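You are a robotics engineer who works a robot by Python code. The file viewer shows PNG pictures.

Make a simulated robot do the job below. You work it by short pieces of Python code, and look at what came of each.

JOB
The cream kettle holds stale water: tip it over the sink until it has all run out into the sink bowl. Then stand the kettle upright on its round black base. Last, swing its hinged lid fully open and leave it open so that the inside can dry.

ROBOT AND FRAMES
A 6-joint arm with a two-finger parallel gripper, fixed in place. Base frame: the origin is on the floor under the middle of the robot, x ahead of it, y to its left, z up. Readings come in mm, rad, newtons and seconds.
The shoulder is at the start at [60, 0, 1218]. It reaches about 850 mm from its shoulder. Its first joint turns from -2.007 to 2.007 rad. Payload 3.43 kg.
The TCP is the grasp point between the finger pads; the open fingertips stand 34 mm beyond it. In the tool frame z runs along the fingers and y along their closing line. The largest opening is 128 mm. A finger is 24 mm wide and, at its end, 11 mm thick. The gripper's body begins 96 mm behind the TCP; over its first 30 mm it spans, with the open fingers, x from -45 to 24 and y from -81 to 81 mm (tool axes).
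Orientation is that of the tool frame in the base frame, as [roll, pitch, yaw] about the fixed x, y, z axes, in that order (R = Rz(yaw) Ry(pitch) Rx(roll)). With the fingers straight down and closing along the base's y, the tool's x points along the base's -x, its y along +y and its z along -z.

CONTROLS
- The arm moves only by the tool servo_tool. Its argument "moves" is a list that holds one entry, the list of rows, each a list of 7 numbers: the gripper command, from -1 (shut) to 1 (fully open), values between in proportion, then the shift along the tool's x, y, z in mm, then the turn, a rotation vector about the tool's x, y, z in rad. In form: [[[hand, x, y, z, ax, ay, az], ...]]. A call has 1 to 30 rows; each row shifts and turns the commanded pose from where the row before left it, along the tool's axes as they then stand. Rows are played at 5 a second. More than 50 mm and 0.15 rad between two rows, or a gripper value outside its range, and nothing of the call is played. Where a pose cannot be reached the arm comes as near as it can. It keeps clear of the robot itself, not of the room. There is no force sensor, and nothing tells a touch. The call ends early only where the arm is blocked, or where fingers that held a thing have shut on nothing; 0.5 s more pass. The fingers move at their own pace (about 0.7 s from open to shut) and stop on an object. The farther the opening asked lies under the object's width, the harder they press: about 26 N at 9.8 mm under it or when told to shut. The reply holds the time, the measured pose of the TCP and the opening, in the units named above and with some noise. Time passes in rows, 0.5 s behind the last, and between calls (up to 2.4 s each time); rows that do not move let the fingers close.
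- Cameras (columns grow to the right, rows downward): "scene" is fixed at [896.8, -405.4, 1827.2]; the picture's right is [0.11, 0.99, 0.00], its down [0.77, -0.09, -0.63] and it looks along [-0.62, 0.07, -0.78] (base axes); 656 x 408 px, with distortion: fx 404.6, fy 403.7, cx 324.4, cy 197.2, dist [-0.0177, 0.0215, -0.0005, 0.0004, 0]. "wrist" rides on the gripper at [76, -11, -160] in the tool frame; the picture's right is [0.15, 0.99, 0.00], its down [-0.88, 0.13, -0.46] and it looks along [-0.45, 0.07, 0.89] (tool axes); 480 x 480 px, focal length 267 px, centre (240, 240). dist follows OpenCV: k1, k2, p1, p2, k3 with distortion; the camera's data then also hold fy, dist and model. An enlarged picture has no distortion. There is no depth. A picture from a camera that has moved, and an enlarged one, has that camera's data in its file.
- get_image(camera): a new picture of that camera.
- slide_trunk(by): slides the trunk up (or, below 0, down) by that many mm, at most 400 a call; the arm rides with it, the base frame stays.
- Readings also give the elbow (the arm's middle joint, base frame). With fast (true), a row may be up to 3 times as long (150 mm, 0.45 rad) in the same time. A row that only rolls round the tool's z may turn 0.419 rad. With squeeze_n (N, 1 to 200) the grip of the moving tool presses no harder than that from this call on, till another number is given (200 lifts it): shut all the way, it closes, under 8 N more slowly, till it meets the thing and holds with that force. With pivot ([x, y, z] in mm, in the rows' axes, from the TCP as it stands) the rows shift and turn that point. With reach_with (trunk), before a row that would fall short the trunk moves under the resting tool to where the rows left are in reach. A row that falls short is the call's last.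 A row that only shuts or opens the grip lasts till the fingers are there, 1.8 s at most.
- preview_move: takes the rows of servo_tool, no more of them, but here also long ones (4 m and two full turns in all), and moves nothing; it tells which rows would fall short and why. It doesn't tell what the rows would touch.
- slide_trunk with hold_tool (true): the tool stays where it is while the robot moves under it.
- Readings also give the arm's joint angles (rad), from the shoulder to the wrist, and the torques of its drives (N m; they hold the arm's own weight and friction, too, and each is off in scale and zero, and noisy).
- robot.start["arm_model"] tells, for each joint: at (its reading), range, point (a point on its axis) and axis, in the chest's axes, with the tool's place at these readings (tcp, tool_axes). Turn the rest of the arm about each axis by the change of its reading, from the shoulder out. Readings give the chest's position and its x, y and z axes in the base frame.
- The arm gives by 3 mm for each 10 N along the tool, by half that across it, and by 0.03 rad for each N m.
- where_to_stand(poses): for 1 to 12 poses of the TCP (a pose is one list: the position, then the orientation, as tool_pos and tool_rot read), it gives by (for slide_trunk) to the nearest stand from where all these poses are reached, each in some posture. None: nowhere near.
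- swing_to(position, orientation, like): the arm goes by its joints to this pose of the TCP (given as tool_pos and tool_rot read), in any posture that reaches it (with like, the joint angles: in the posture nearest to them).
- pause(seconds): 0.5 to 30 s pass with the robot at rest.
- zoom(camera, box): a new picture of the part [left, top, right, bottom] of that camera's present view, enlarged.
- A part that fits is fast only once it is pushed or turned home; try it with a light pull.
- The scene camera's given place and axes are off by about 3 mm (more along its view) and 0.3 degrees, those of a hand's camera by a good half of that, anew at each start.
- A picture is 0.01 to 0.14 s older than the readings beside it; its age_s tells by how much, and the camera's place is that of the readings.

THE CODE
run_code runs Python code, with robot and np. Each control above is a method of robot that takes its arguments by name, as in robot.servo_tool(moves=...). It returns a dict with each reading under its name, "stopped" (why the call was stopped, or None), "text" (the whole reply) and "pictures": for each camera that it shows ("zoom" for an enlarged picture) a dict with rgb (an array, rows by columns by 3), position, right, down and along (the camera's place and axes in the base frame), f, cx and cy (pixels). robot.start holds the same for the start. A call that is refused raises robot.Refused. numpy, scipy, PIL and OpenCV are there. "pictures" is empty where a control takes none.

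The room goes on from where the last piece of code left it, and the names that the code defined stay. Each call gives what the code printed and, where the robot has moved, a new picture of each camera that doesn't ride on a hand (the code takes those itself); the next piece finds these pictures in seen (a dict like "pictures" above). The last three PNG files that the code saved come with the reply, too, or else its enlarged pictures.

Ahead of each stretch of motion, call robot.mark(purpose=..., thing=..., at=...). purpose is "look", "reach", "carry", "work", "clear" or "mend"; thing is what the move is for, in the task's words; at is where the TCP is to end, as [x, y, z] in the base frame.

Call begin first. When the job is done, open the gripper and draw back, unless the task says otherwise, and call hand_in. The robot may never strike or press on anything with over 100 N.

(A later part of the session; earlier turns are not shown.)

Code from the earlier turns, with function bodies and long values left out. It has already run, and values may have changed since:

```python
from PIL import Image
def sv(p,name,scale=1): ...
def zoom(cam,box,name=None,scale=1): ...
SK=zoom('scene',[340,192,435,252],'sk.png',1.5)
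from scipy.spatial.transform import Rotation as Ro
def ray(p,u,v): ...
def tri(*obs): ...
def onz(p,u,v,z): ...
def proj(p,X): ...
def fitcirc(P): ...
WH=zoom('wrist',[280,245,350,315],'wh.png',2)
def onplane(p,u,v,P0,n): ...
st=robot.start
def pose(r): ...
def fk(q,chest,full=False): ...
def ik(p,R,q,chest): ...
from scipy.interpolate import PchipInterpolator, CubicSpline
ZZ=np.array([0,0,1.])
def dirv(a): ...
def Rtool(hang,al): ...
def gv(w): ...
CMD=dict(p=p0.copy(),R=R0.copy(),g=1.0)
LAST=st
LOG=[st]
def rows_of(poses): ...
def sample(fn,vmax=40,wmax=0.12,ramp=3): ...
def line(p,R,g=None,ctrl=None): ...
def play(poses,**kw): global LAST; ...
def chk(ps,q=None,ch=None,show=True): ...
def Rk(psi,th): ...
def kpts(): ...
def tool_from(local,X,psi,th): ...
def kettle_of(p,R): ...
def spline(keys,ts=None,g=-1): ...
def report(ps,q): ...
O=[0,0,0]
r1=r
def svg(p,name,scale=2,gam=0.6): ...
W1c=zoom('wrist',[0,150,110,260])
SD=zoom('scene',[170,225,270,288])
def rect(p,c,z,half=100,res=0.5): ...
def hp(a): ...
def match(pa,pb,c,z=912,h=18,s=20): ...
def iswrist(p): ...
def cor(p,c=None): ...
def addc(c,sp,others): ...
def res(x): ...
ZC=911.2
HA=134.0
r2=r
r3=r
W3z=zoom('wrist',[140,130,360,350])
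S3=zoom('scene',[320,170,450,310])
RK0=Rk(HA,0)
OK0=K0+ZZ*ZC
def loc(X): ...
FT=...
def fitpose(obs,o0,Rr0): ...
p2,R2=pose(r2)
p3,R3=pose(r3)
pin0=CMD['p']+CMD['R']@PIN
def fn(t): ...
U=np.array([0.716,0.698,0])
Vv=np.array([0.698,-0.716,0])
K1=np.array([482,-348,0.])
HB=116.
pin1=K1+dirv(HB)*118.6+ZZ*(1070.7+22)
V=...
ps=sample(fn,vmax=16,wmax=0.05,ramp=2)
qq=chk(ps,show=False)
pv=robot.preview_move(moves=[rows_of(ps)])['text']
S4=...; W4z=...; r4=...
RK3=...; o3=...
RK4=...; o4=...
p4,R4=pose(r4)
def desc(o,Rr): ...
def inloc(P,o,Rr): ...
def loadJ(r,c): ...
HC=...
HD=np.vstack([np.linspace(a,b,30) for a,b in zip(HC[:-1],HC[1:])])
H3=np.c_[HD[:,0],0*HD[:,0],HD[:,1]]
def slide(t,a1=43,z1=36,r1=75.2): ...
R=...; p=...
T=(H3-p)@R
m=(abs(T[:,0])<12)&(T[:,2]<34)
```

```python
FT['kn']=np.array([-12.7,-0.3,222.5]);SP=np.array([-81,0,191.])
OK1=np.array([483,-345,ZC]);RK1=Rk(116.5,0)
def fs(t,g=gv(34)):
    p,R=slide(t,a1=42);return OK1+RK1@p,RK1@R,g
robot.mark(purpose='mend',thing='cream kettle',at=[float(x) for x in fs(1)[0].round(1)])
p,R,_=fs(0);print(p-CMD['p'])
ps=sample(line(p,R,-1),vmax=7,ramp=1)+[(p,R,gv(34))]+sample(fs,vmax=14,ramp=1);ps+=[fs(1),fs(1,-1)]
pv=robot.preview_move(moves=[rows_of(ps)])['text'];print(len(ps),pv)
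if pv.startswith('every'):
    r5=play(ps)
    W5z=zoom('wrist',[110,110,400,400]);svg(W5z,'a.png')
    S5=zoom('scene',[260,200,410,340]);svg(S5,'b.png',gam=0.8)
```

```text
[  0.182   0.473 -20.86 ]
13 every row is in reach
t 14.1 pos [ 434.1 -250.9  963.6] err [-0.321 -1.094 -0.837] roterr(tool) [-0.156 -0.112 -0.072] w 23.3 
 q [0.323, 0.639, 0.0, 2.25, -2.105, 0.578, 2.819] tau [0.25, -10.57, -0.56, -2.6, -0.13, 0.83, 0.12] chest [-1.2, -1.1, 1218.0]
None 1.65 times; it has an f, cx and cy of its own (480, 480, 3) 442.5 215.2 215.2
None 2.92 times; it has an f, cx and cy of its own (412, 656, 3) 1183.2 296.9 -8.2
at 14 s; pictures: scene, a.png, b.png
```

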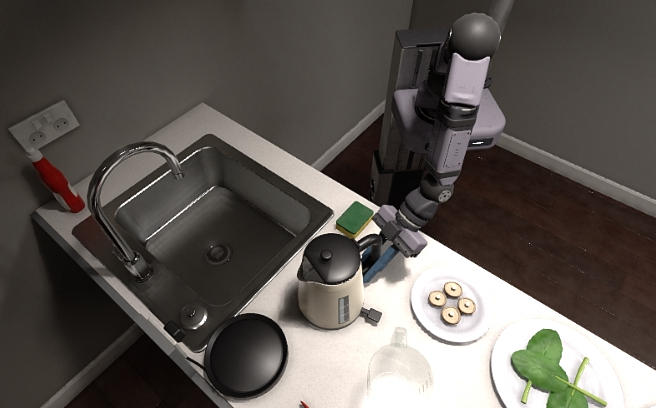

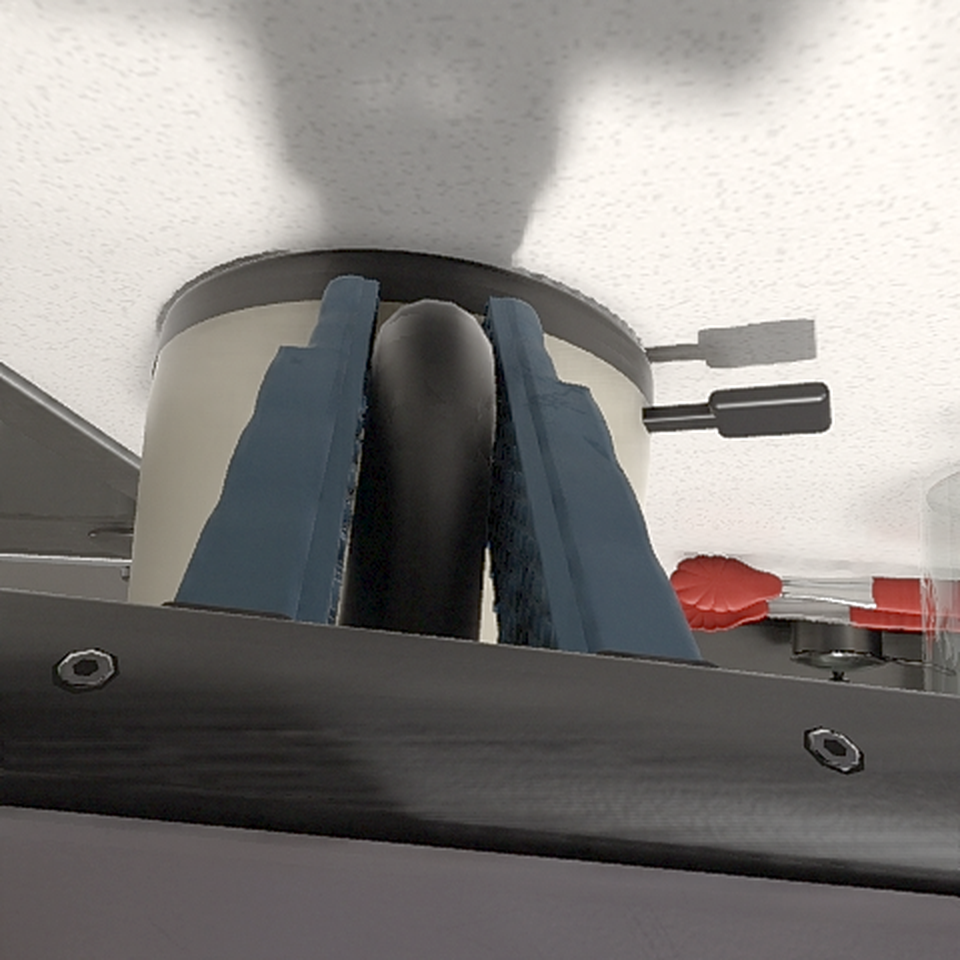

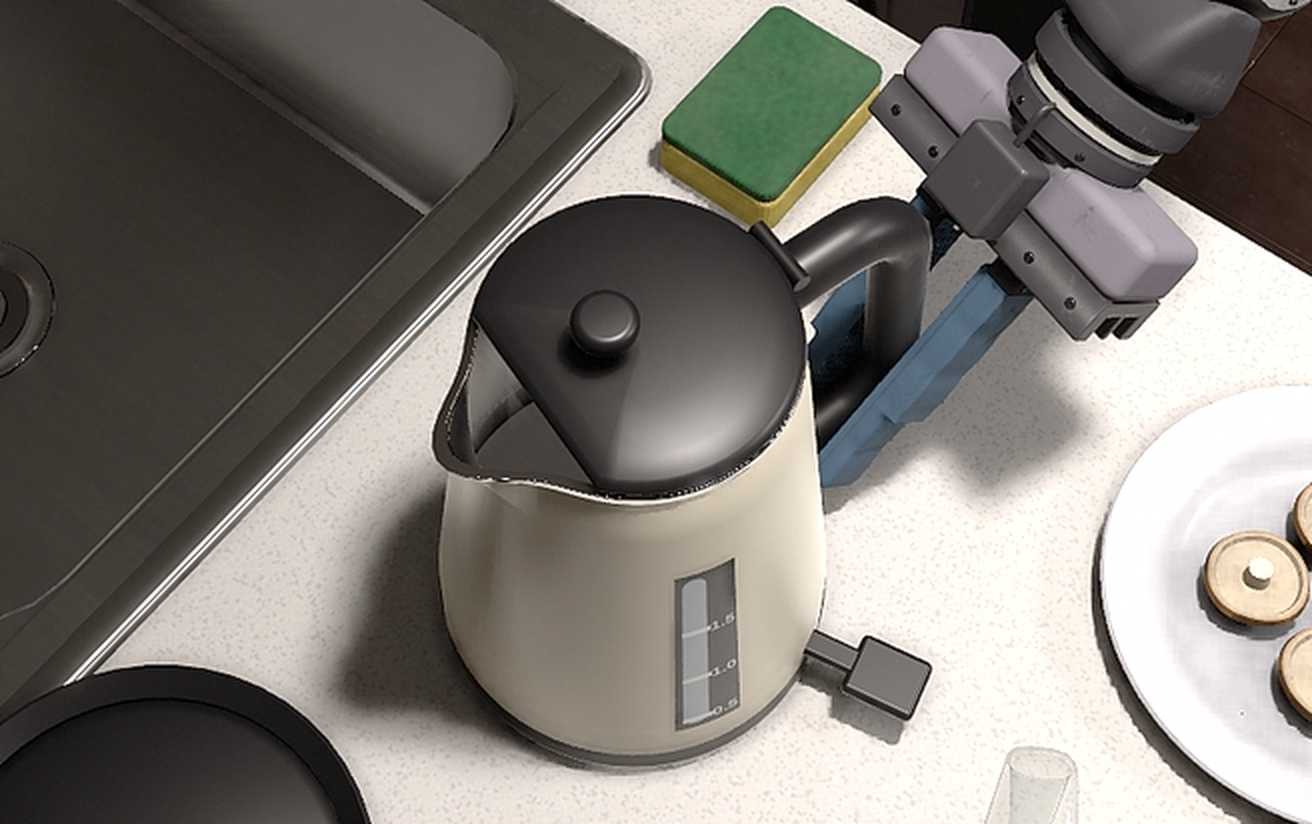

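```python
o5,RK5=fitpose([(S5,'sw1',931/2,667/2),(S5,'sw2',909/2,716/2),(S5,'h1',757/2,226/2),(S5,'h2',801/2,282/2),(S5,'c1',474/2,316/2),(S5,'c2',598/2,490/2),(S5,'kn',605/2,316/2),(W5z,'sw1',826/2,391/2),(W5z,'sw2',830/2,428/2)],OK1,RK1);desc(o5,RK5)
p5,R5=pose(r5);GR=dict(t=RK5.T@(p5-o5),R=RK5.T@R5);print(GR,RK5.T@(p5+R5@[-12,0,34]-o5))
GR=dict(t=RK1.T@(CMD['p']-OK1),R=Rtool(0,42))
W5s=zoom('wrist',[290,195,370,275])
robot.mark(purpose='carry',thing='cream kettle',at=[400,-437,1105])
p,R=tool_from(np.zeros(3),[480,-350,ZC+58],115,-1.5)
r6=play(sample(line(p,R,-1),vmax=14,ramp=2))
W6z=zoom('wrist',[110,110,400,400]);W6s=zoom('wrist',[290,195,370,275])
Image.fromarray(np.vstack([np.hstack([W5z['rgb'],W6z['rgb']]),np.hstack([W5s['rgb'],W6s['rgb']])])).save('cmp.png')
S6=zoom('scene',[260,200,410,340]);svg(S6,'b.png',gam=0.8)
```

```text
res [0.6 0.8 0.1 0.8 1.1 0.7 0.1 0.5 0.7]
origin [ 482.558 -346.667  909.984] psi 116.1 tilt -0.2 roll -0.3 front z 910.26233666744 back z 909.7064712023607
{'t': array([107.124,   1.098,  54.014]), 'R': array([[ 0.744,  0.009, -0.668],
       [ 0.009, -1.   , -0.004],
       [-0.668, -0.004, -0.744]])} [75.486  0.86  36.721]
None 6.00 times; it has an f, cx and cy of its own (480, 480, 3) 1604.1 -300.0 270.0
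t 16.4 pos [ 432.4 -253.1 1019.4] err [-0.956 -0.763 -0.222] roterr(tool) [-0.043  0.299 -0.203] w 23.4 
 q [0.312, 0.464, 0.0, 2.279, -1.859, 0.55, 2.567] tau [-0.98, -13.12, -0.48, -6.17, -0.83, 2.28, 0.02] chest [1.4, -0.2, 1216.2]
None 1.65 times; it has an f, cx and cy of its own (480, 480, 3) 442.5 215.2 215.2
None 6.00 times; it has an f, cx and cy of its own (480, 480, 3) 1604.1 -300.0 270.0
None 2.92 times; it has an f, cx and cy of its own (412, 656, 3) 1183.2 296.9 -8.2
at 16 s; pictures: scene, cmp.png, b.png
```

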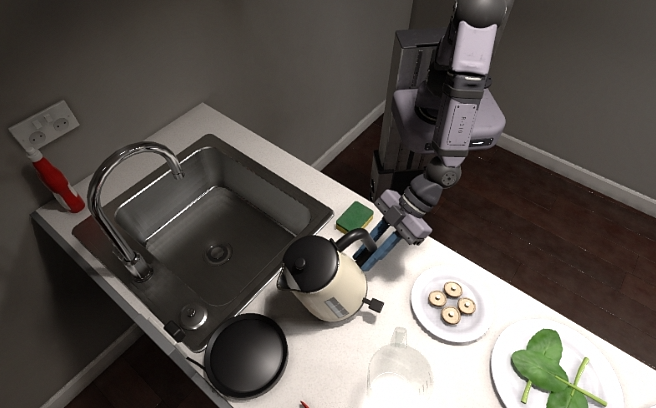

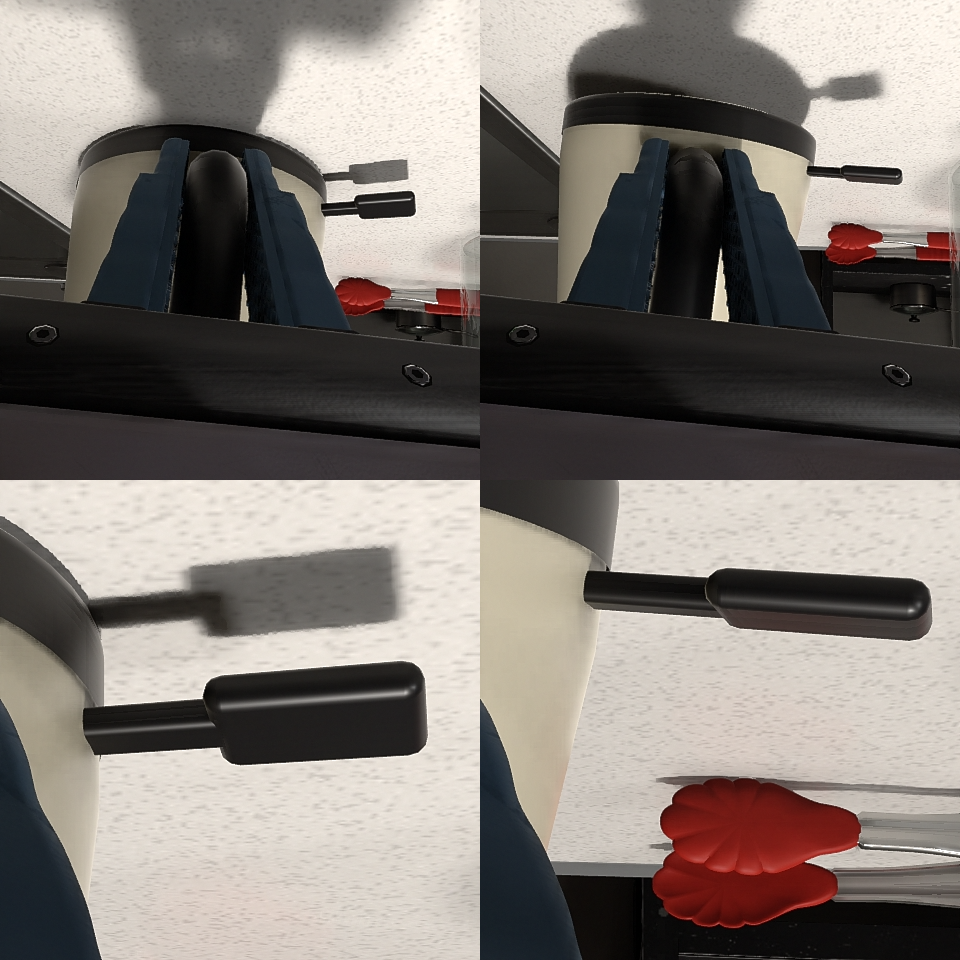

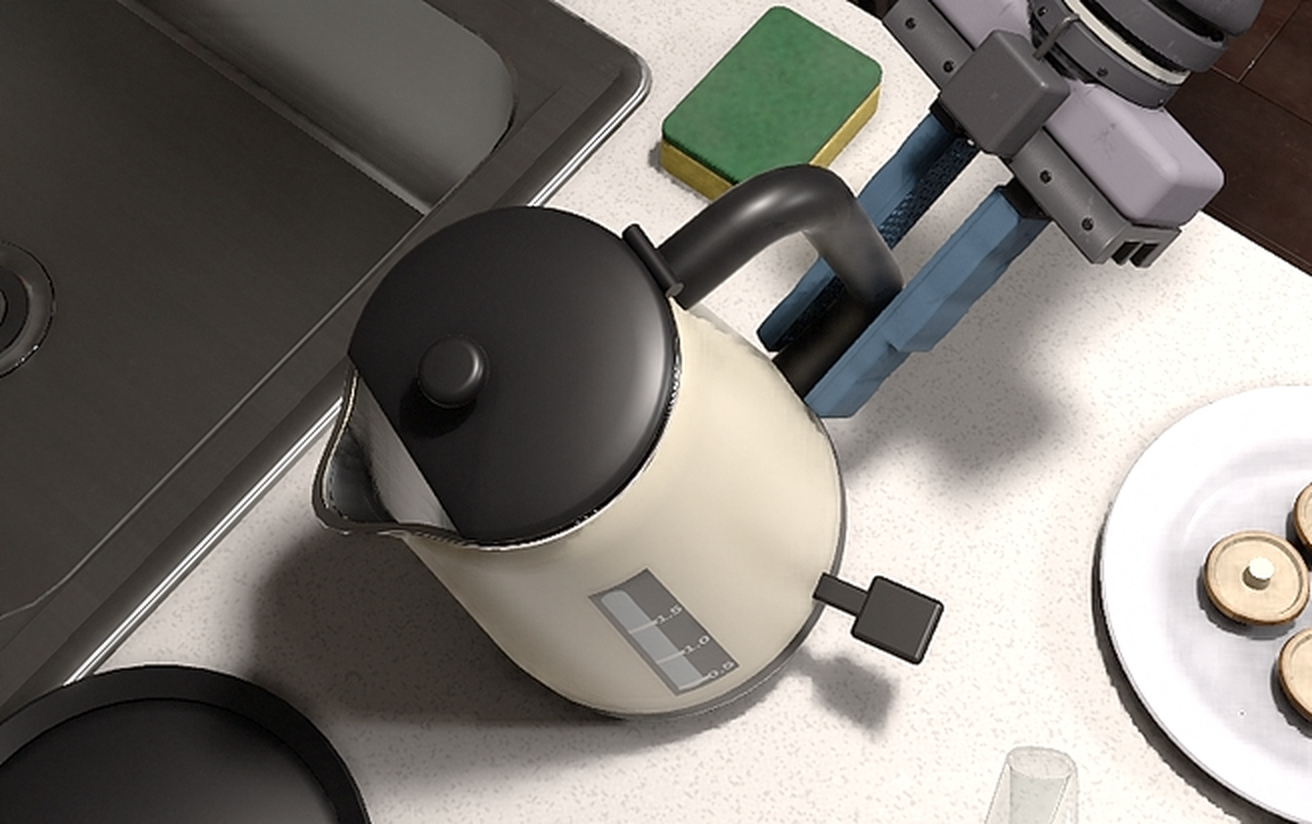

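```python
o6,RK6=fitpose([(S6,'sw1',941/2,603/2),(S6,'sw2',919/2,660/2),(S6,'h1',631/2,229/2),(S6,'h2',674/2,290/2),(S6,'c1',349/2,356/2),(S6,'c2',461/2,540/2),(S6,'kn',447/2,368/2),(W6z,'sw1',899-480,171),(W6z,'sw2',900-480,183)],OK1,RK1);desc(o6,RK6)
p6,R6=pose(r6)
def grip(p,R,o,Rr): print('tcp in kettle',Rr.T@(p-o),'tip corner',Rr.T@(p+R@[-12,0,34]-o),'alpha',np.degrees(np.arctan2(-(Rr.T@R)[0,2],-(Rr.T@R)[2,2])))
grip(p6,R6,o6,RK6)
def pivot(pa,Ra,oa,Ka,pb,Rb,ob,Kb):
    A=(Rb.T@Kb-Ra.T@Ka)[[0,2]][:,[0,2]];b=(Ra.T@(oa-pa)-Rb.T@(ob-pb))[[0,2]];x=np.linalg.solve(A,b);print('pivot r,z',x,'tool',Ra.T@(oa+Ka@[x[0],0,x[1]]-pa))
pivot(p5,R5,o5,RK5,p6,R6,o6,RK6);pivot(p3,R3,o3,RK3,p4,R4,o4,RK4);pivot(p2,R2,OK0,RK0,p3,R3,o3,RK3)
for r,o,Rr in [(st,OK0,RK0),(r1,OK0,RK0),(r2,OK0,RK0),(r3,o3,RK3),(r4,o4,RK4),(r5,o5,RK5),(r6,o6,RK6)]:
    p,R=pose(r);print('tau',np.array(r['joint torques'])[[1,3,4,5]],'hand',loadJ(r,p-R[:,2]*130)[[1,3,4,5]],'com',loadJ(r,o+Rr@[8,0,75])[[1,3,4,5]],'edge',loadJ(r,o+Rr@[-76,0,0])[[1,3,4,5]])
```

```text
res [0.6 0.3 0.7 0.7 0.5 0.9 0.9 1.8 1.5]
origin [ 467.159 -333.024  934.381] psi 113.5 tilt 19.7 roll 0.6 front z 908.8038404409587 back z 959.9588560110768
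tcp in kettle [110.684   0.468  50.725] tip corner [74.965 -0.468 45.904] alpha 62.868266536838796
pivot r,z [100.041  42.755] tool [ 2.237  1.071 13.114]
pivot r,z [120.07  163.514] tool [-13.839   0.984 -59.131]
pivot r,z [121.063 162.812] tool [-12.642   1.563 -58.915]
tau [-8.13 -5.47 -0.13 -0.12] hand [-0.365 -0.285  0.001  0.   ] com [-0.249 -0.169  0.329  0.116] edge [-0.314 -0.234  0.381  0.051]
tau [-3.5  -6.08 -0.2  -0.22] hand [-0.278 -0.307 -0.008 -0.02 ] com [-0.416 -0.445 -0.056 -0.156] edge [-0.494 -0.522 -0.085 -0.232]
tau [-7.15 -3.82 -0.14 -0.42] hand [-0.289 -0.203 -0.004 -0.018] com [-0.417 -0.332 -0.029 -0.137] edge [-0.495 -0.409 -0.045 -0.209]
tau [-8.2  -6.07 -0.3  -0.62] hand [-0.283 -0.241 -0.006 -0.02 ] com [-0.39  -0.348 -0.034 -0.12 ] edge [-0.449 -0.407 -0.049 -0.175]
tau [-16.04  -8.94  -1.47   1.26] hand [-0.392 -0.245 -0.024  0.025] com [-0.515 -0.369 -0.08   0.08 ] edge [-0.578 -0.431 -0.109  0.109]
tau [-10.57  -2.6   -0.13   0.83] hand [-0.373 -0.168 -0.014  0.077] com [-0.505 -0.3   -0.047  0.254] edge [-0.565 -0.36  -0.062  0.334]
tau [-13.12  -6.17  -0.83   2.28] hand [-0.37  -0.206 -0.024  0.071] com [-0.501 -0.336 -0.08   0.234] edge [-0.536 -0.371 -0.095  0.28 ]
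at 16 s; pictures: none, as the robot has not moved
```

```python
E=o6+RK6@[-76,0,0];RK7=Rk(114.7,0);OK7=np.r_[(E+dirv(114.7)*76)[:2],ZC-1]
PV=np.array([106,0,45.]);pvt=R6.T@(o6+RK6@PV-p6)
R=Rtool(115,42);p=OK7+RK7@PV-R@pvt;print(OK7,p,p-CMD['p'])
robot.mark(purpose='mend',thing='cream kettle',at=[float(x) for x in p.round(1)])
r7=play(sample(line(p,R,-1,ctrl=(p+CMD['p'])/2+dirv(115)*5),vmax=14,ramp=2))
W7z=zoom('wrist',[110,110,400,400]);svg(W7z,'a.png')
S7=zoom('scene',[260,200,410,340]);svg(S7,'b.png',gam=0.8)
```

```text
[ 463.978 -329.591  910.2  ] [ 418.373 -231.311  962.222] [-14.982  21.026 -57.4  ]
t 18.1 pos [ 419.1 -230.7  965.9] err [0.727 0.611 3.678] roterr(tool) [-0.337 -1.029 -0.207] w 23.4 
 q [0.26, 0.62, 0.0, 2.321, -2.075, 0.637, 2.885] tau [-1.01, -9.08, -0.5, -1.56, 0.21, 0.22, 0.12] chest [0.2, 0.4, 1217.9]
None 1.65 times; it has an f, cx and cy of its own (480, 480, 3) 442.5 215.2 215.2
None 2.92 times; it has an f, cx and cy of its own (412, 656, 3) 1183.2 296.9 -8.2
at 18 s; pictures: scene, a.png, b.png
```

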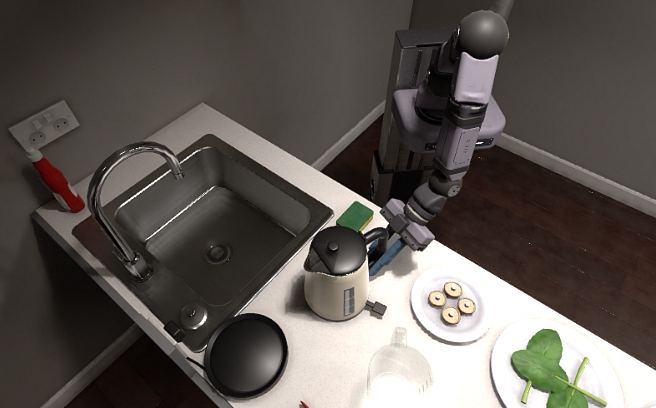

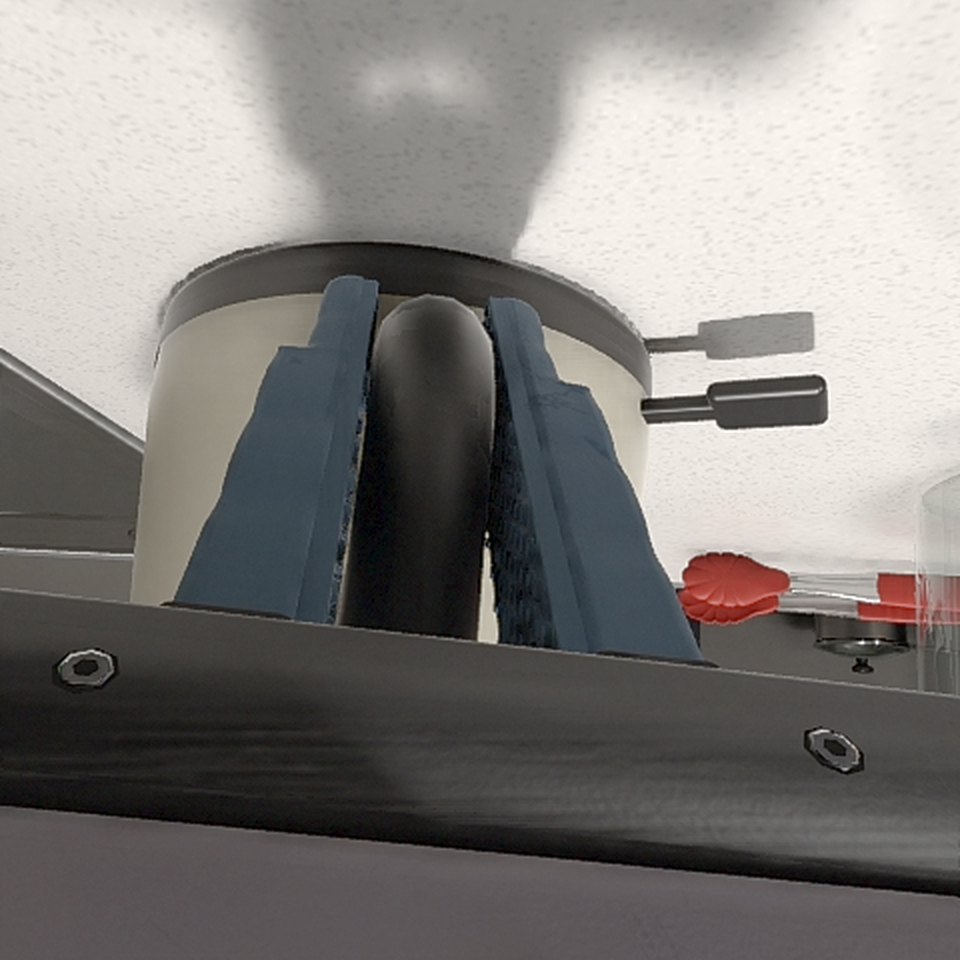

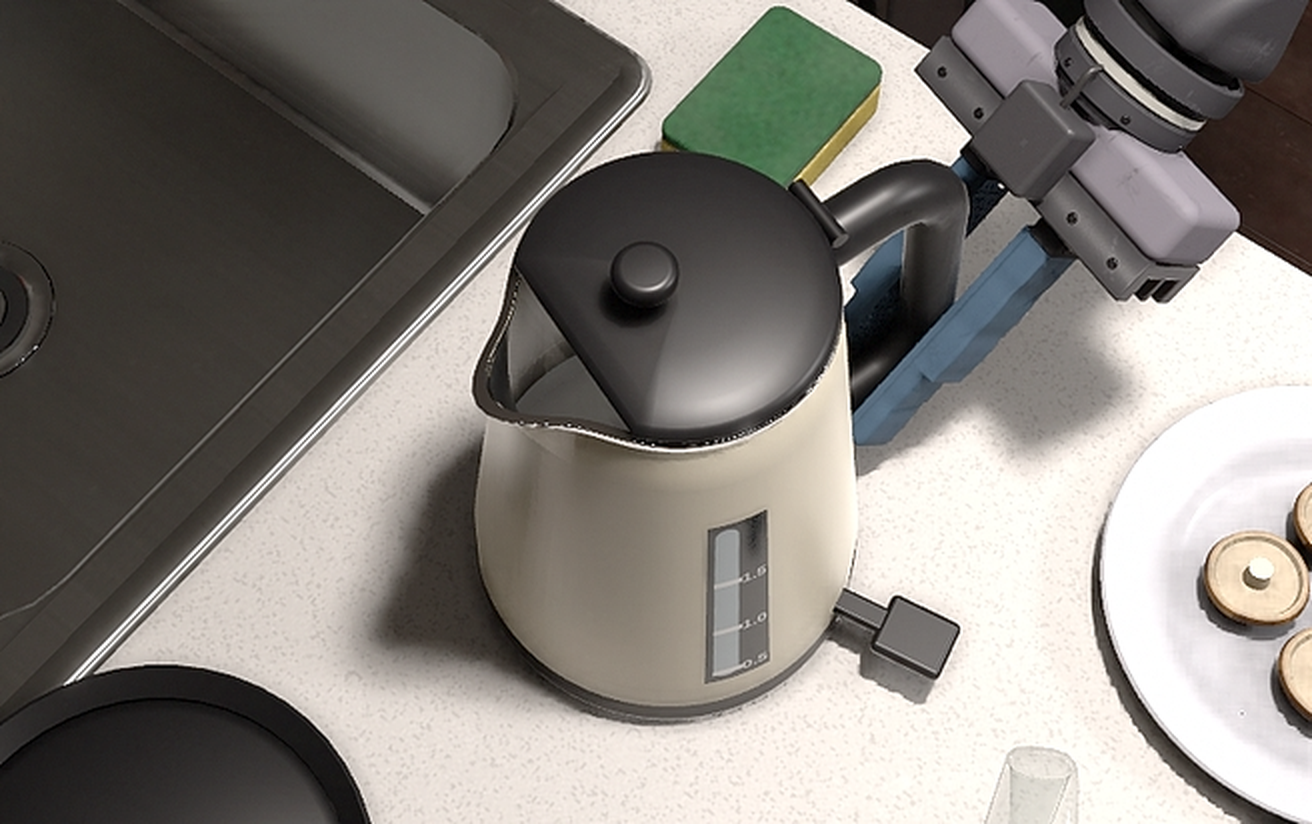

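```python
o7,RK7=fitpose([(S7,'sw1',959/2,627/2),(S7,'sw2',937/2,676/2),(S7,'h1',797/2,184/2),(S7,'h2',839/2,239/2),(S7,'c1',516/2,266/2),(S7,'c2',633/2,436/2),(S7,'kn',645/2,267/2),(W7z,'sw1',823/2,384/2),(W7z,'sw2',827/2,420/2)],OK7,RK7);desc(o7,RK7)
p7,R7=pose(r7);grip(p7,R7,o7,RK7);pivot(p6,R6,o6,RK6,p7,R7,o7,RK7)
def slide2(t):
    al=42+(25-42)*t**1.6;R=Rtool(0,al);tip=np.array([75+(71.3-75)*t+7*np.sin(np.pi*t),0.8,36+(66-36)*(1-(1-t)**1.7)]);return tip-R@[-12,0,34],R
for t in np.linspace(0,1,9):
    p,R=slide2(t);C=np.array([p+R@[x,0,-96] for x in (-45,-40,-35,-30,-25)]+[p+R@[-45,0,-110]])
    print(p,C[0],np.linalg.norm(C[:,None]-H3[None],axis=2).min()-12)
T=(H3-p)@R;m=(abs(T[:,0])<12)&(T[:,2]<34);print(HD[m][::4].round(0).tolist())
```

```text
res [1.3 1.  0.2 0.9 1.1 0.7 0.3 1.  1.4]
origin [ 465.092 -329.657  909.332] psi 114.4 tilt -0.0 roll -0.5 front z 909.3334280378479 back z 909.3310832154007
tcp in kettle [109.117   0.531  56.577] tip corner [77.15   0.092 39.906] alpha 43.019495165263514
pivot r,z [93.198 49.175] tool [-6.595  0.009 16.275]
[106.668   0.8    53.237] [137.463   0.8   154.69 ] 5.2386621096367385
[108.699   0.8    59.666] [138.412   0.8   161.441] 8.021873422603026
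[110.12    0.8    65.855] [137.624   0.8   168.249] 9.148621869517296
[110.623   0.8    71.666] [135.097   0.8   174.826] 8.578635889088886
[109.982   0.8    77.016] [130.716   0.8   180.992] 7.872531015284796
[108.11    0.8    81.822] [124.46    0.8   186.577] 8.396053426652816
[105.08    0.8    85.989] [116.451   0.8   191.401] 8.176875257031533
[101.113   0.8    89.386] [106.949   0.8   195.249] 6.335072123629978
[96.545  0.8   91.743] [ 96.332   0.8   197.766] 4.0579259718875385
[[123.0, 121.0], [123.0, 127.0], [122.0, 132.0], [122.0, 138.0], [122.0, 144.0], [122.0, 148.0], [121.0, 151.0], [120.0, 153.0], [119.0, 156.0], [118.0, 159.0], [118.0, 162.0]]
at 18 s; pictures: none, as the robot has not moved
```

```python
OK7=np.array([465.3,-329.6,910.3]);RK7=Rk(114.6,0)
def fs(t,g=gv(34)):
    p,R=slide2(t);return OK7+RK7@(p-[0.8*t,0,0]),RK7@R,g
robot.mark(purpose='mend',thing='cream kettle',at=[float(x) for x in fs(1)[0].round(1)])
ps=[fs(0.02)]+sample(lambda t:fs(0.02+0.98*t),vmax=12,wmax=0.06,ramp=1);ps+=[fs(1),fs(1,-1)]
pv=robot.preview_move(moves=[rows_of(ps)])['text'];print(len(ps),pv)
if pv.startswith('every'):
    r8=play(ps)
    W8z=zoom('wrist',[110,110,400,400]);S8=zoom('scene',[260,185,410,325]);svg(S8,'a.png',gam=0.8)
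    GR=dict(t=RK7.T@(CMD['p']-OK7),R=Rtool(0,25))
    if not r8['stopped'] and 21<r8['gripper_width']<26:
        robot.mark(purpose='carry',thing='cream kettle',at=[400,-450,1105])
        p,R=tool_from(np.zeros(3),[463,-336,ZC+55],113,-2)
        r9=play(sample(line(p,R,-1),vmax=14,ramp=2))
        W9z=zoom('wrist',[110,110,400,400]);S9=zoom('scene',[260,185,410,325]);svg(S9,'b.png',gam=0.8)
        Image.fromarray(np.hstack([W8z['rgb'],W9z['rgb']])).resize((1440,720),Image.LANCZOS).save('cmp.png')
```

```text
10 every row is in reach
t 20.5 pos [ 424.8 -244.1 1001.7] err [ 0.084 -1.222 -0.343] roterr(tool) [-0.211 -0.096  0.111] w 23.5 
 q [0.433, 0.459, 0.0, 2.126, -0.923, 0.351, 1.557] tau [-0.43, -9.96, -0.47, -4.41, -0.37, -0.04, 0.11] chest [0.2, 0.5, 1217.8]
None 1.65 times; it has an f, cx and cy of its own (480, 480, 3) 442.5 215.2 215.2
None 2.93 times; it has an f, cx and cy of its own (412, 656, 3) 1183.9 296.9 35.7
t 22.3 pos [ 422.9 -245.7 1052.8] err [-0.725 -0.414 -1.746] roterr(tool) [-0.105  0.644 -0.142] w 23.5 
 q [0.421, 0.321, 0.0, 2.124, -0.749, 0.459, 1.388] tau [-0.7, -15.88, -0.47, -9.49, -1.33, -0.74, -0.05] chest [2.3, -1.0, 1217.9]
None 1.65 times; it has an f, cx and cy of its own (480, 480, 3) 442.5 215.2 215.2
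None 2.93 times; it has an f, cx and cy of its own (412, 656, 3) 1183.9 296.9 35.7
at 22 s; pictures: scene, a.png, b.png, cmp.png
```

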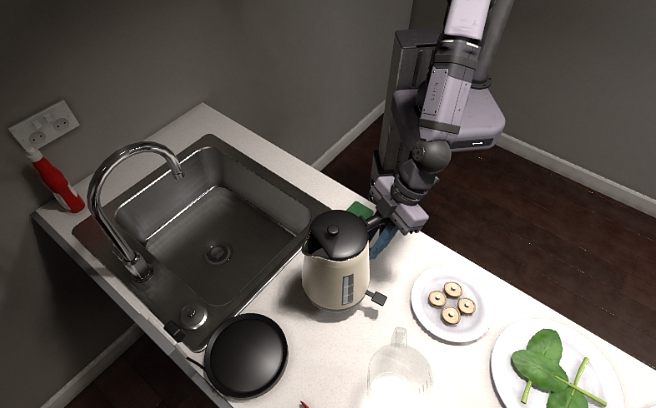

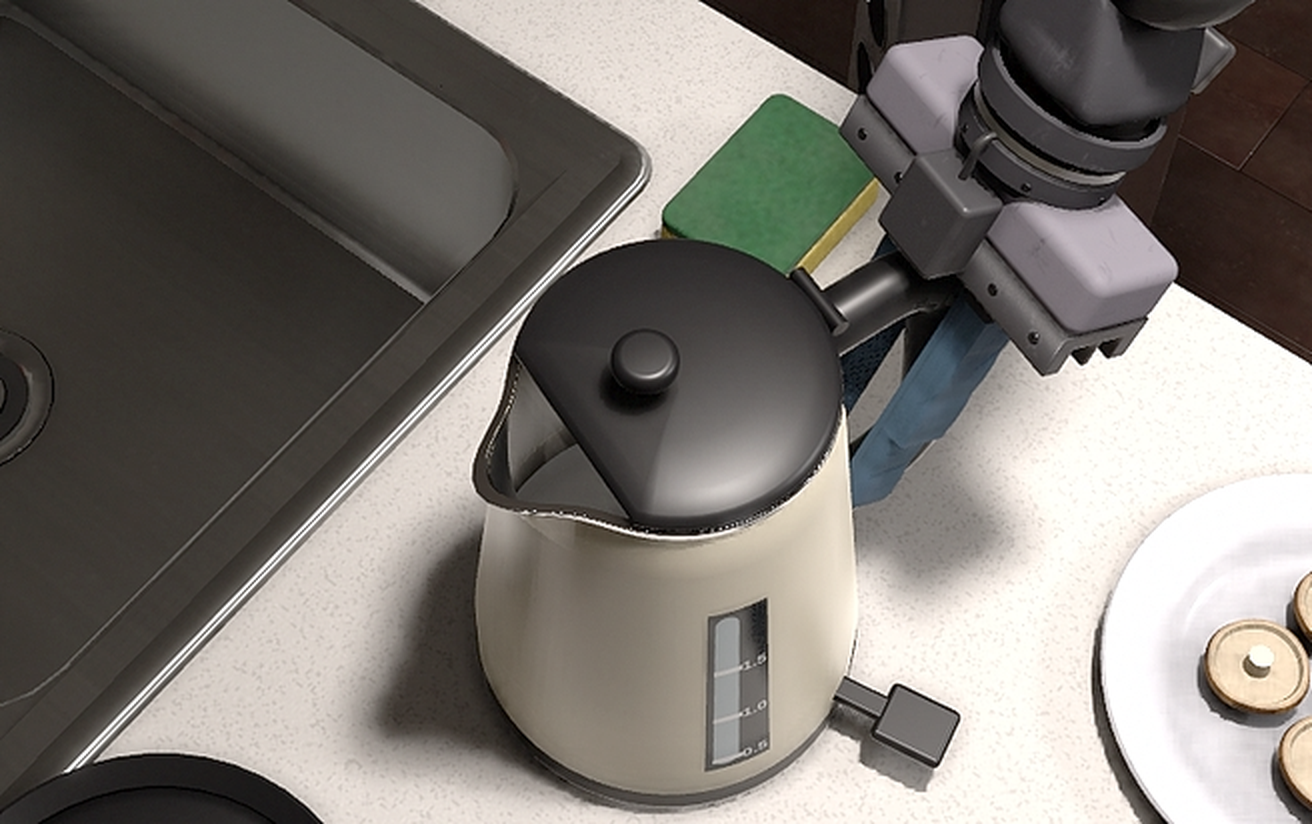

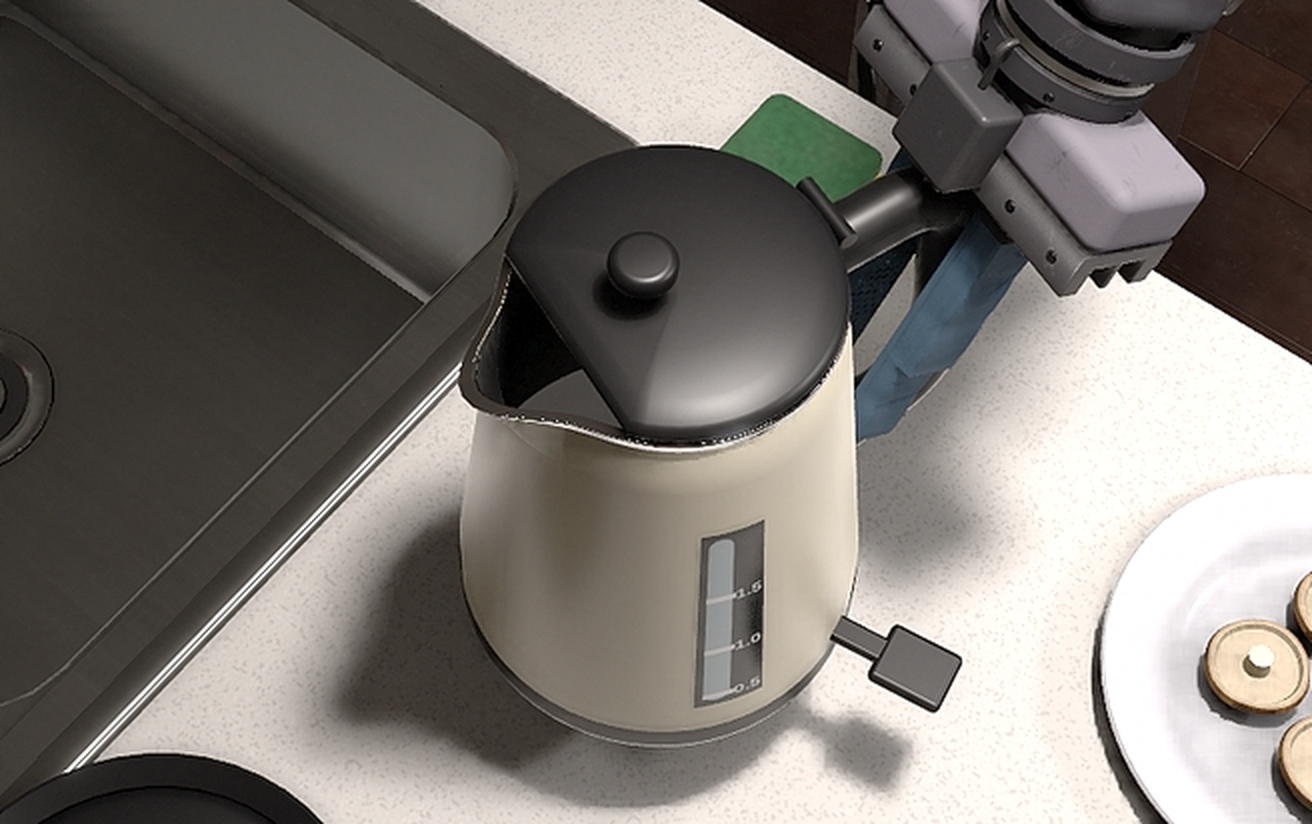

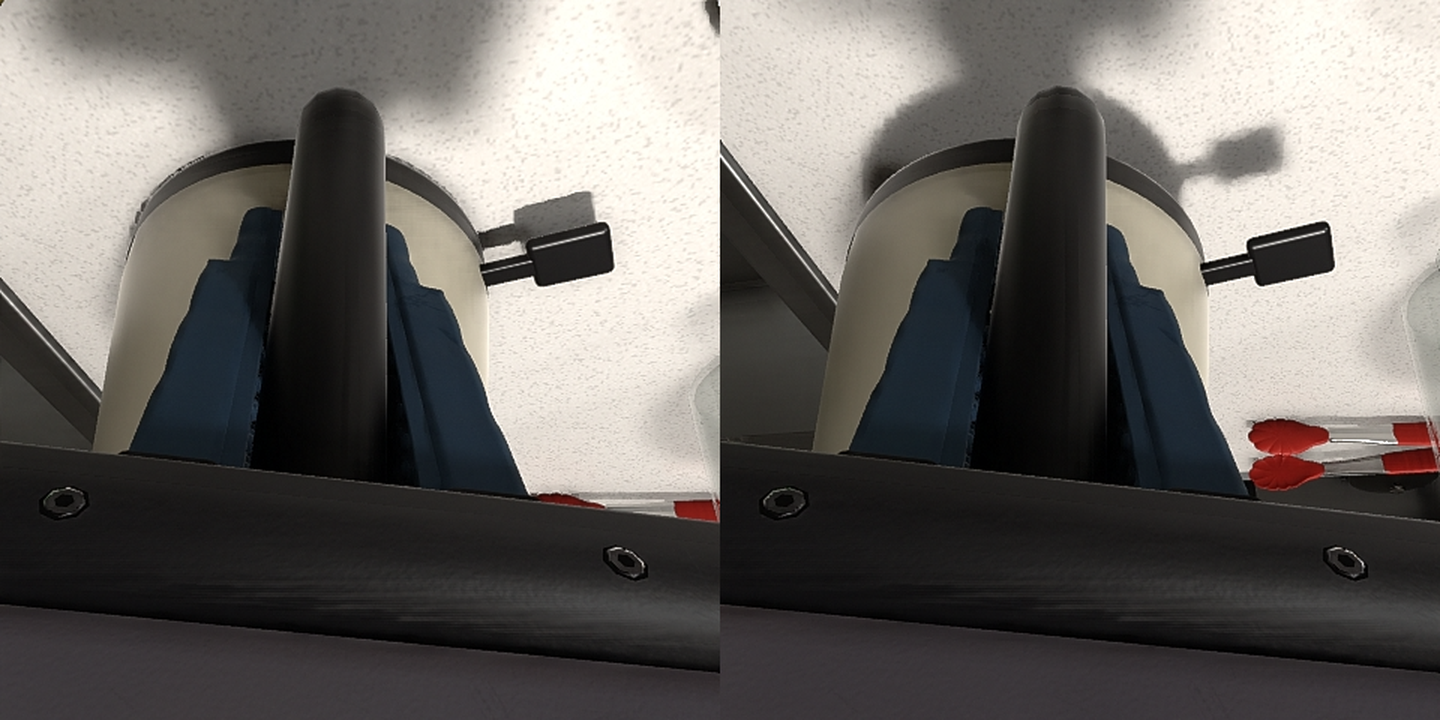

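```python
o9,RK9=fitpose([(S9,'sw1',960/2,658/2),(S9,'sw2',936/2,708/2),(S9,'h1',804/2,181/2),(S9,'h2',848/2,239/2),(S9,'c1',506/2,253/2),(S9,'c2',625/2,433/2),(S9,'kn',643/2,257/2),(W9z,'sw1',(1329-720)/1.5,226/1.5),(W9z,'sw2',(1333-720)/1.5,269/1.5)],OK7+ZZ*50,RK7);desc(o9,RK9)
p9,R9=pose(r9);grip(p9,R9,o9,RK9)
def uv(X): return np.array([X@U,X@Vv,X[2]]).round(1)
for z in (908,911,914):
    print(z,[uv(onz(cor(P),u/2,v/2,z)) for P,u,v in [(SD,975,822),(SD,1311,485),(W1c,845,390),(W1c,957,925),(W1c,0,8),(W1c,490,75),(SD,0,595)]])
SR=zoom('scene',[195,255,305,335]);svg(SR,'a.png')
for r,o,Rr in [(r8,o7,RK7),(r9,o9,RK9)]:
    p,R=pose(r);print('tau',np.array(r['joint torques'])[[1,3,4,5]],'hand',loadJ(r,p-R[:,2]*130)[[1,3,4,5]],'com',loadJ(r,o+Rr@[8,0,75])[[1,3,4,5]])
```

```text
res [1.2 0.5 0.4 0.6 0.9 0.8 0.5 1.2 0.8]
origin [ 459.968 -333.4    961.281] psi 112.6 tilt -0.7 roll -0.2 front z 962.2051049210713 back z 960.3567371535758
tcp in kettle [94.09   0.223 92.671] tip corner [68.552  0.032 67.22 ] alpha 25.65765318317495
908 [array([-80.1, 696.2, 908. ]), array([-81.2, 603.6, 908. ]), array([-82.6, 466.1, 908. ]), array([-81. , 601.1, 908. ]), array([-215.8,  413.1,  908. ]), array([-134. ,  412.3,  908. ]), array([-263.3,  783.3,  908. ])]
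911 [array([-78.6, 696.9, 911. ]), array([-79.8, 604.6, 911. ]), array([-81. , 464.3, 911. ]), array([-79.4, 598.2, 911. ]), array([-213.2,  411.7,  911. ]), array([-132. ,  410.9,  911. ]), array([-261.2,  783.7,  911. ])]
914 [array([-77.2, 697.6, 914. ]), array([-78.4, 605.6, 914. ]), array([-79.4, 462.4, 914. ]), array([-77.8, 595.4, 914. ]), array([-210.6,  410.2,  914. ]), array([-130. ,  409.5,  914. ]), array([-259.2,  784.1,  914. ])]
None 5.10 times; it has an f, cx and cy of its own (412, 656, 3) 2064.1 708.7 -295.9
tau [-9.96 -4.41 -0.37 -0.04] hand [-0.391 -0.228 -0.018 -0.001] com [-0.5   -0.337 -0.066 -0.004]
tau [-15.88  -9.49  -1.33  -0.74] hand [-0.387 -0.26  -0.024 -0.009] com [-0.492 -0.365 -0.087 -0.035]
at 22 s; pictures: a.png
```

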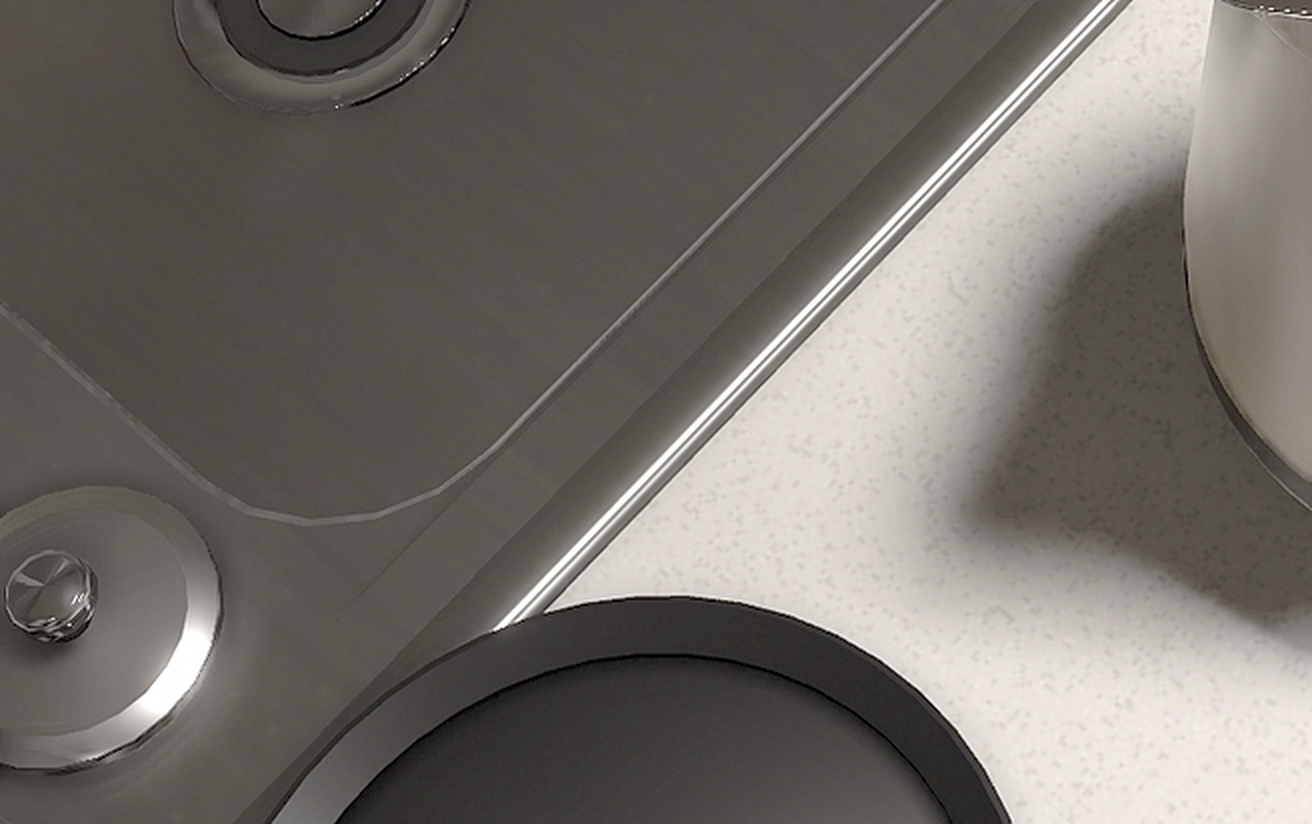

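```python
GR=dict(t=np.array([94.5,0.4,92.5]),R=Rtool(0,25.6))
def UV(u,v,z): return U*u+Vv*v+ZZ*z
oc,Rc=kettle_of(CMD['p'],CMD['R']);e=Ro.from_matrix(Rc).as_euler('ZYX',degrees=True);print(oc,e)
keys=[(O,oc,e[0],-e[1]),(O,[372,-452,982],72,1),(O,[298,-490,1000],36,17),(SP,UV(-205,528,1030),14,64)]
ps=sample(spline(keys),vmax=28,wmax=0.095,ramp=3);q_=report(ps,LAST['joint angles'])
keys2=[keys[-1],(SP,UV(-198,535,975),11,80),(SP,UV(-195,537,952),9.5,92),(SP,UV(-195,537,945),9,116)]
ps2=sample(spline(keys2,ts=[64-64,80-64,92-64,116-64]),vmax=28,wmax=0.04,ramp=1);print(len(ps),len(ps2));report(ps2[::3]+ps2[-1:],q_)
print(robot.preview_move(moves=[rows_of(ps[::2]+ps2[::3]+ps2[-1:])])['text'])
```

```text
[ 461.789 -334.171  964.382] [113.    1.4   0. ]
tcp [ 423. -249. 1055.] spout [ 488. -410. 1158.] tilt 1 zmin 963 tap 333 [ 0.42  0.33  2.11 -0.76  0.47  1.42] 0.0
tcp [ 423. -258. 1056.] spout [ 479. -421. 1158.] tilt 1 zmin 964 tap 322 [ 0.43  0.35  2.08 -0.75  0.5   1.44] 0.0
tcp [ 421. -270. 1057.] spout [ 467. -437. 1160.] tilt 1 zmin 965 tap 306 [ 0.45  0.37  2.04 -0.73  0.54  1.46] 0.0
tcp [ 419. -286. 1059.] spout [ 449. -457. 1161.] tilt 1 zmin 967 tap 286 [ 0.47  0.4   1.98 -0.7   0.59  1.48] 0.0
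tcp [ 416. -301. 1062.] spout [ 430. -475. 1163.] tilt 1 zmin 970 tap 265 [ 0.5   0.43  1.91 -0.67  0.65  1.51] 0.0
tcp [ 413. -317. 1065.] spout [ 410. -491. 1165.] tilt 1 zmin 973 tap 245 [ 0.53  0.46  1.85 -0.63  0.71  1.53] 0.0
tcp [ 409. -332. 1068.] spout [ 390. -506. 1167.] tilt 0 zmin 976 tap 224 [ 0.56  0.49  1.78 -0.6   0.77  1.55] 0.0
tcp [ 405. -347. 1072.] spout [ 370. -519. 1169.] tilt 0 zmin 978 tap 200 [ 0.58  0.53  1.7  -0.57  0.83  1.57] 0.0
tcp [ 401. -361. 1075.] spout [ 349. -530. 1171.] tilt 1 zmin 980 tap 178 [ 0.61  0.56  1.63 -0.54  0.89  1.59] 0.0
tcp [ 396. -375. 1080.] spout [ 328. -540. 1173.] tilt 2 zmin 982 tap 157 [ 0.64  0.59  1.55 -0.5   0.95  1.6 ] 0.0
tcp [ 388. -389. 1085.] spout [ 305. -549. 1174.] tilt 3 zmin 983 tap 137 [ 0.68  0.62  1.47 -0.46  1.01  1.61] 0.0
tcp [ 380. -403. 1090.] spout [ 281. -557. 1174.] tilt 5 zmin 984 tap 118 [ 0.73  0.65  1.39 -0.41  1.07  1.61] 0.0
tcp [ 371. -416. 1096.] spout [ 258. -563. 1173.] tilt 7 zmin 984 tap 104 [ 0.77  0.68  1.32 -0.36  1.13  1.61] 0.0
tcp [ 363. -428. 1102.] spout [ 236. -567. 1171.] tilt 9 zmin 983 tap 94 [ 0.82  0.71  1.24 -0.31  1.19  1.61] 0.0
tcp [ 355. -439. 1107.] spout [ 215. -570. 1168.] tilt 12 zmin 982 tap 91 [ 0.87  0.74  1.16 -0.25  1.25  1.61] 0.0
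tcp [ 350. -448. 1113.] spout [ 198. -570. 1163.] tilt 15 zmin 980 tap 85 [ 0.91  0.76  1.08 -0.2   1.3   1.61] 0.0
tcp [ 349. -455. 1118.] spout [ 187. -567. 1156.] tilt 18 zmin 976 tap 81 [ 0.95  0.79  1.   -0.13  1.35  1.62] 0.0
tcp [ 349. -460. 1122.] spout [ 178. -563. 1146.] tilt 22 zmin 971 tap 77 [ 0.98  0.82  0.94 -0.06  1.39  1.63] 0.0
tcp [ 350. -465. 1126.] spout [ 173. -559. 1135.] tilt 27 zmin 966 tap 76 [1.02 0.84 0.89 0.02 1.41 1.63] 0.0
tcp [ 352. -469. 1130.] spout [ 169. -554. 1123.] tilt 31 zmin 962 tap 76 [1.06 0.85 0.87 0.1  1.42 1.63] 0.0
tcp [ 354. -472. 1133.] spout [ 169. -549. 1110.] tilt 36 zmin 957 tap 77 [1.09 0.85 0.86 0.18 1.42 1.63] 0.0
tcp [ 357. -475. 1136.] spout [ 172. -543. 1096.] tilt 41 zmin 953 tap 79 [1.13 0.85 0.86 0.27 1.41 1.62] 0.0
tcp [ 361. -477. 1138.] spout [ 178. -538. 1081.] tilt 46 zmin 951 tap 81 [1.16 0.85 0.88 0.36 1.39 1.6 ] 0.0
tcp [ 366. -479. 1140.] spout [ 187. -533. 1066.] tilt 51 zmin 949 tap 84 [1.19 0.84 0.91 0.45 1.37 1.57] 0.0
tcp [ 372. -480. 1142.] spout [ 198. -528. 1052.] tilt 56 zmin 948 tap 88 [1.22 0.84 0.94 0.55 1.34 1.53] 0.0
tcp [ 377. -481. 1144.] spout [ 209. -524. 1041.] tilt 60 zmin 949 tap 91 [1.24 0.84 0.97 0.62 1.33 1.5 ] 0.0
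tcp [ 380. -481. 1144.] spout [ 217. -522. 1034.] tilt 63 zmin 949 tap 88 [1.25 0.84 0.99 0.67 1.32 1.47] 0.0
tcp [ 382. -481. 1145.] spout [ 222. -521. 1030.] tilt 64 zmin 950 tap 87 [1.25 0.84 0.99 0.69 1.32 1.46] 0.0
28 24
tcp [ 381. -482. 1143.] spout [ 223. -521. 1025.] tilt 65 zmin 948 tap 84 [1.26 0.85 1.   0.72 1.31 1.44] 0.0
tcp [ 372. -489. 1135.] spout [ 227. -521.  999.] tilt 72 zmin 943 tap 66 [1.32 0.87 1.06 0.85 1.3  1.33] 0.0
tcp [ 360. -495. 1131.] spout [ 231. -521.  978.] tilt 79 zmin 944 tap 55 [1.38 0.9  1.09 0.97 1.32 1.22] 0.0
tcp [ 345. -501. 1131.] spout [ 234. -521.  964.] tilt 85 zmin 952 tap 50 [1.44 0.93 1.12 1.08 1.37 1.13] 0.0
tcp [ 326. -505. 1131.] spout [ 235. -521.  952.] tilt 92 zmin 952 tap 56 [1.5  0.98 1.12 1.17 1.44 1.05] 0.0
tcp [ 306. -509. 1132.] spout [ 237. -521.  944.] tilt 99 zmin 944 tap 52 [1.55 1.04 1.09 1.25 1.53 0.99] 0.0
tcp [ 284. -513. 1137.] spout [ 237. -521.  941.] tilt 106 zmin 941 tap 53 [1.61 1.11 1.05 1.32 1.64 0.96] 0.0
tcp [ 259. -517. 1142.] spout [ 236. -521.  943.] tilt 113 zmin 943 tap 60 [1.66 1.18 0.98 1.39 1.74 0.95] 0.0
tcp [ 247. -518. 1146.] spout [ 235. -521.  945.] tilt 116 zmin 945 tap 68 [1.68 1.22 0.94 1.43 1.79 0.96] 0.0
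every row is in reach
at 22 s; pictures: scene
```

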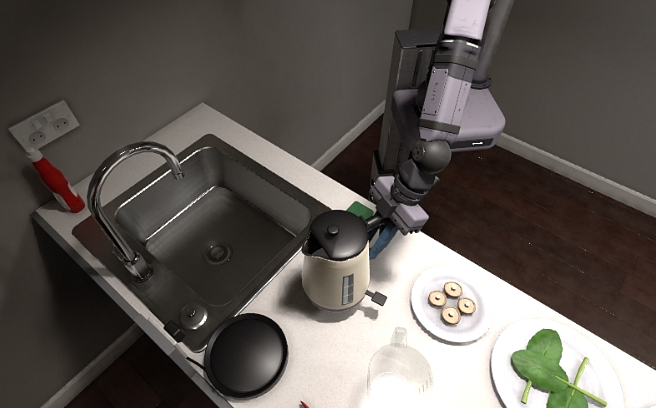

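```python
robot.mark(purpose='carry',thing='cream kettle',at=[float(x) for x in ps[-1][0].round(1)])
r10=play(ps)
W10z=zoom('wrist',[110,110,400,400]);S10=zoom('scene',[140,110,400,330]);svg(S10,'b.png',gam=0.8)
Image.fromarray(np.hstack([W9z['rgb'],W10z['rgb']])).resize((1440,720),Image.LANCZOS).save('cmp.png')
```

```text
t 28.4 pos [ 383.9 -484.3 1143. ] err [ 1.682 -3.58  -1.559] roterr(tool) [-0.162  0.161 -0.343] w 23.5 
 q [1.253, 0.843, 0.0, 1.002, 0.7, 1.309, 1.445] tau [0.03, -23.16, -0.53, -9.71, 2.07, 0.06, 0.03] chest [1.7, -0.7, 1218.3]
None 1.65 times; it has an f, cx and cy of its own (480, 480, 3) 442.5 215.2 215.2
None 1.86 times; it has an f, cx and cy of its own (412, 656, 3) 752.4 429.7 162.9
at 28 s; pictures: scene, b.png, cmp.png
```

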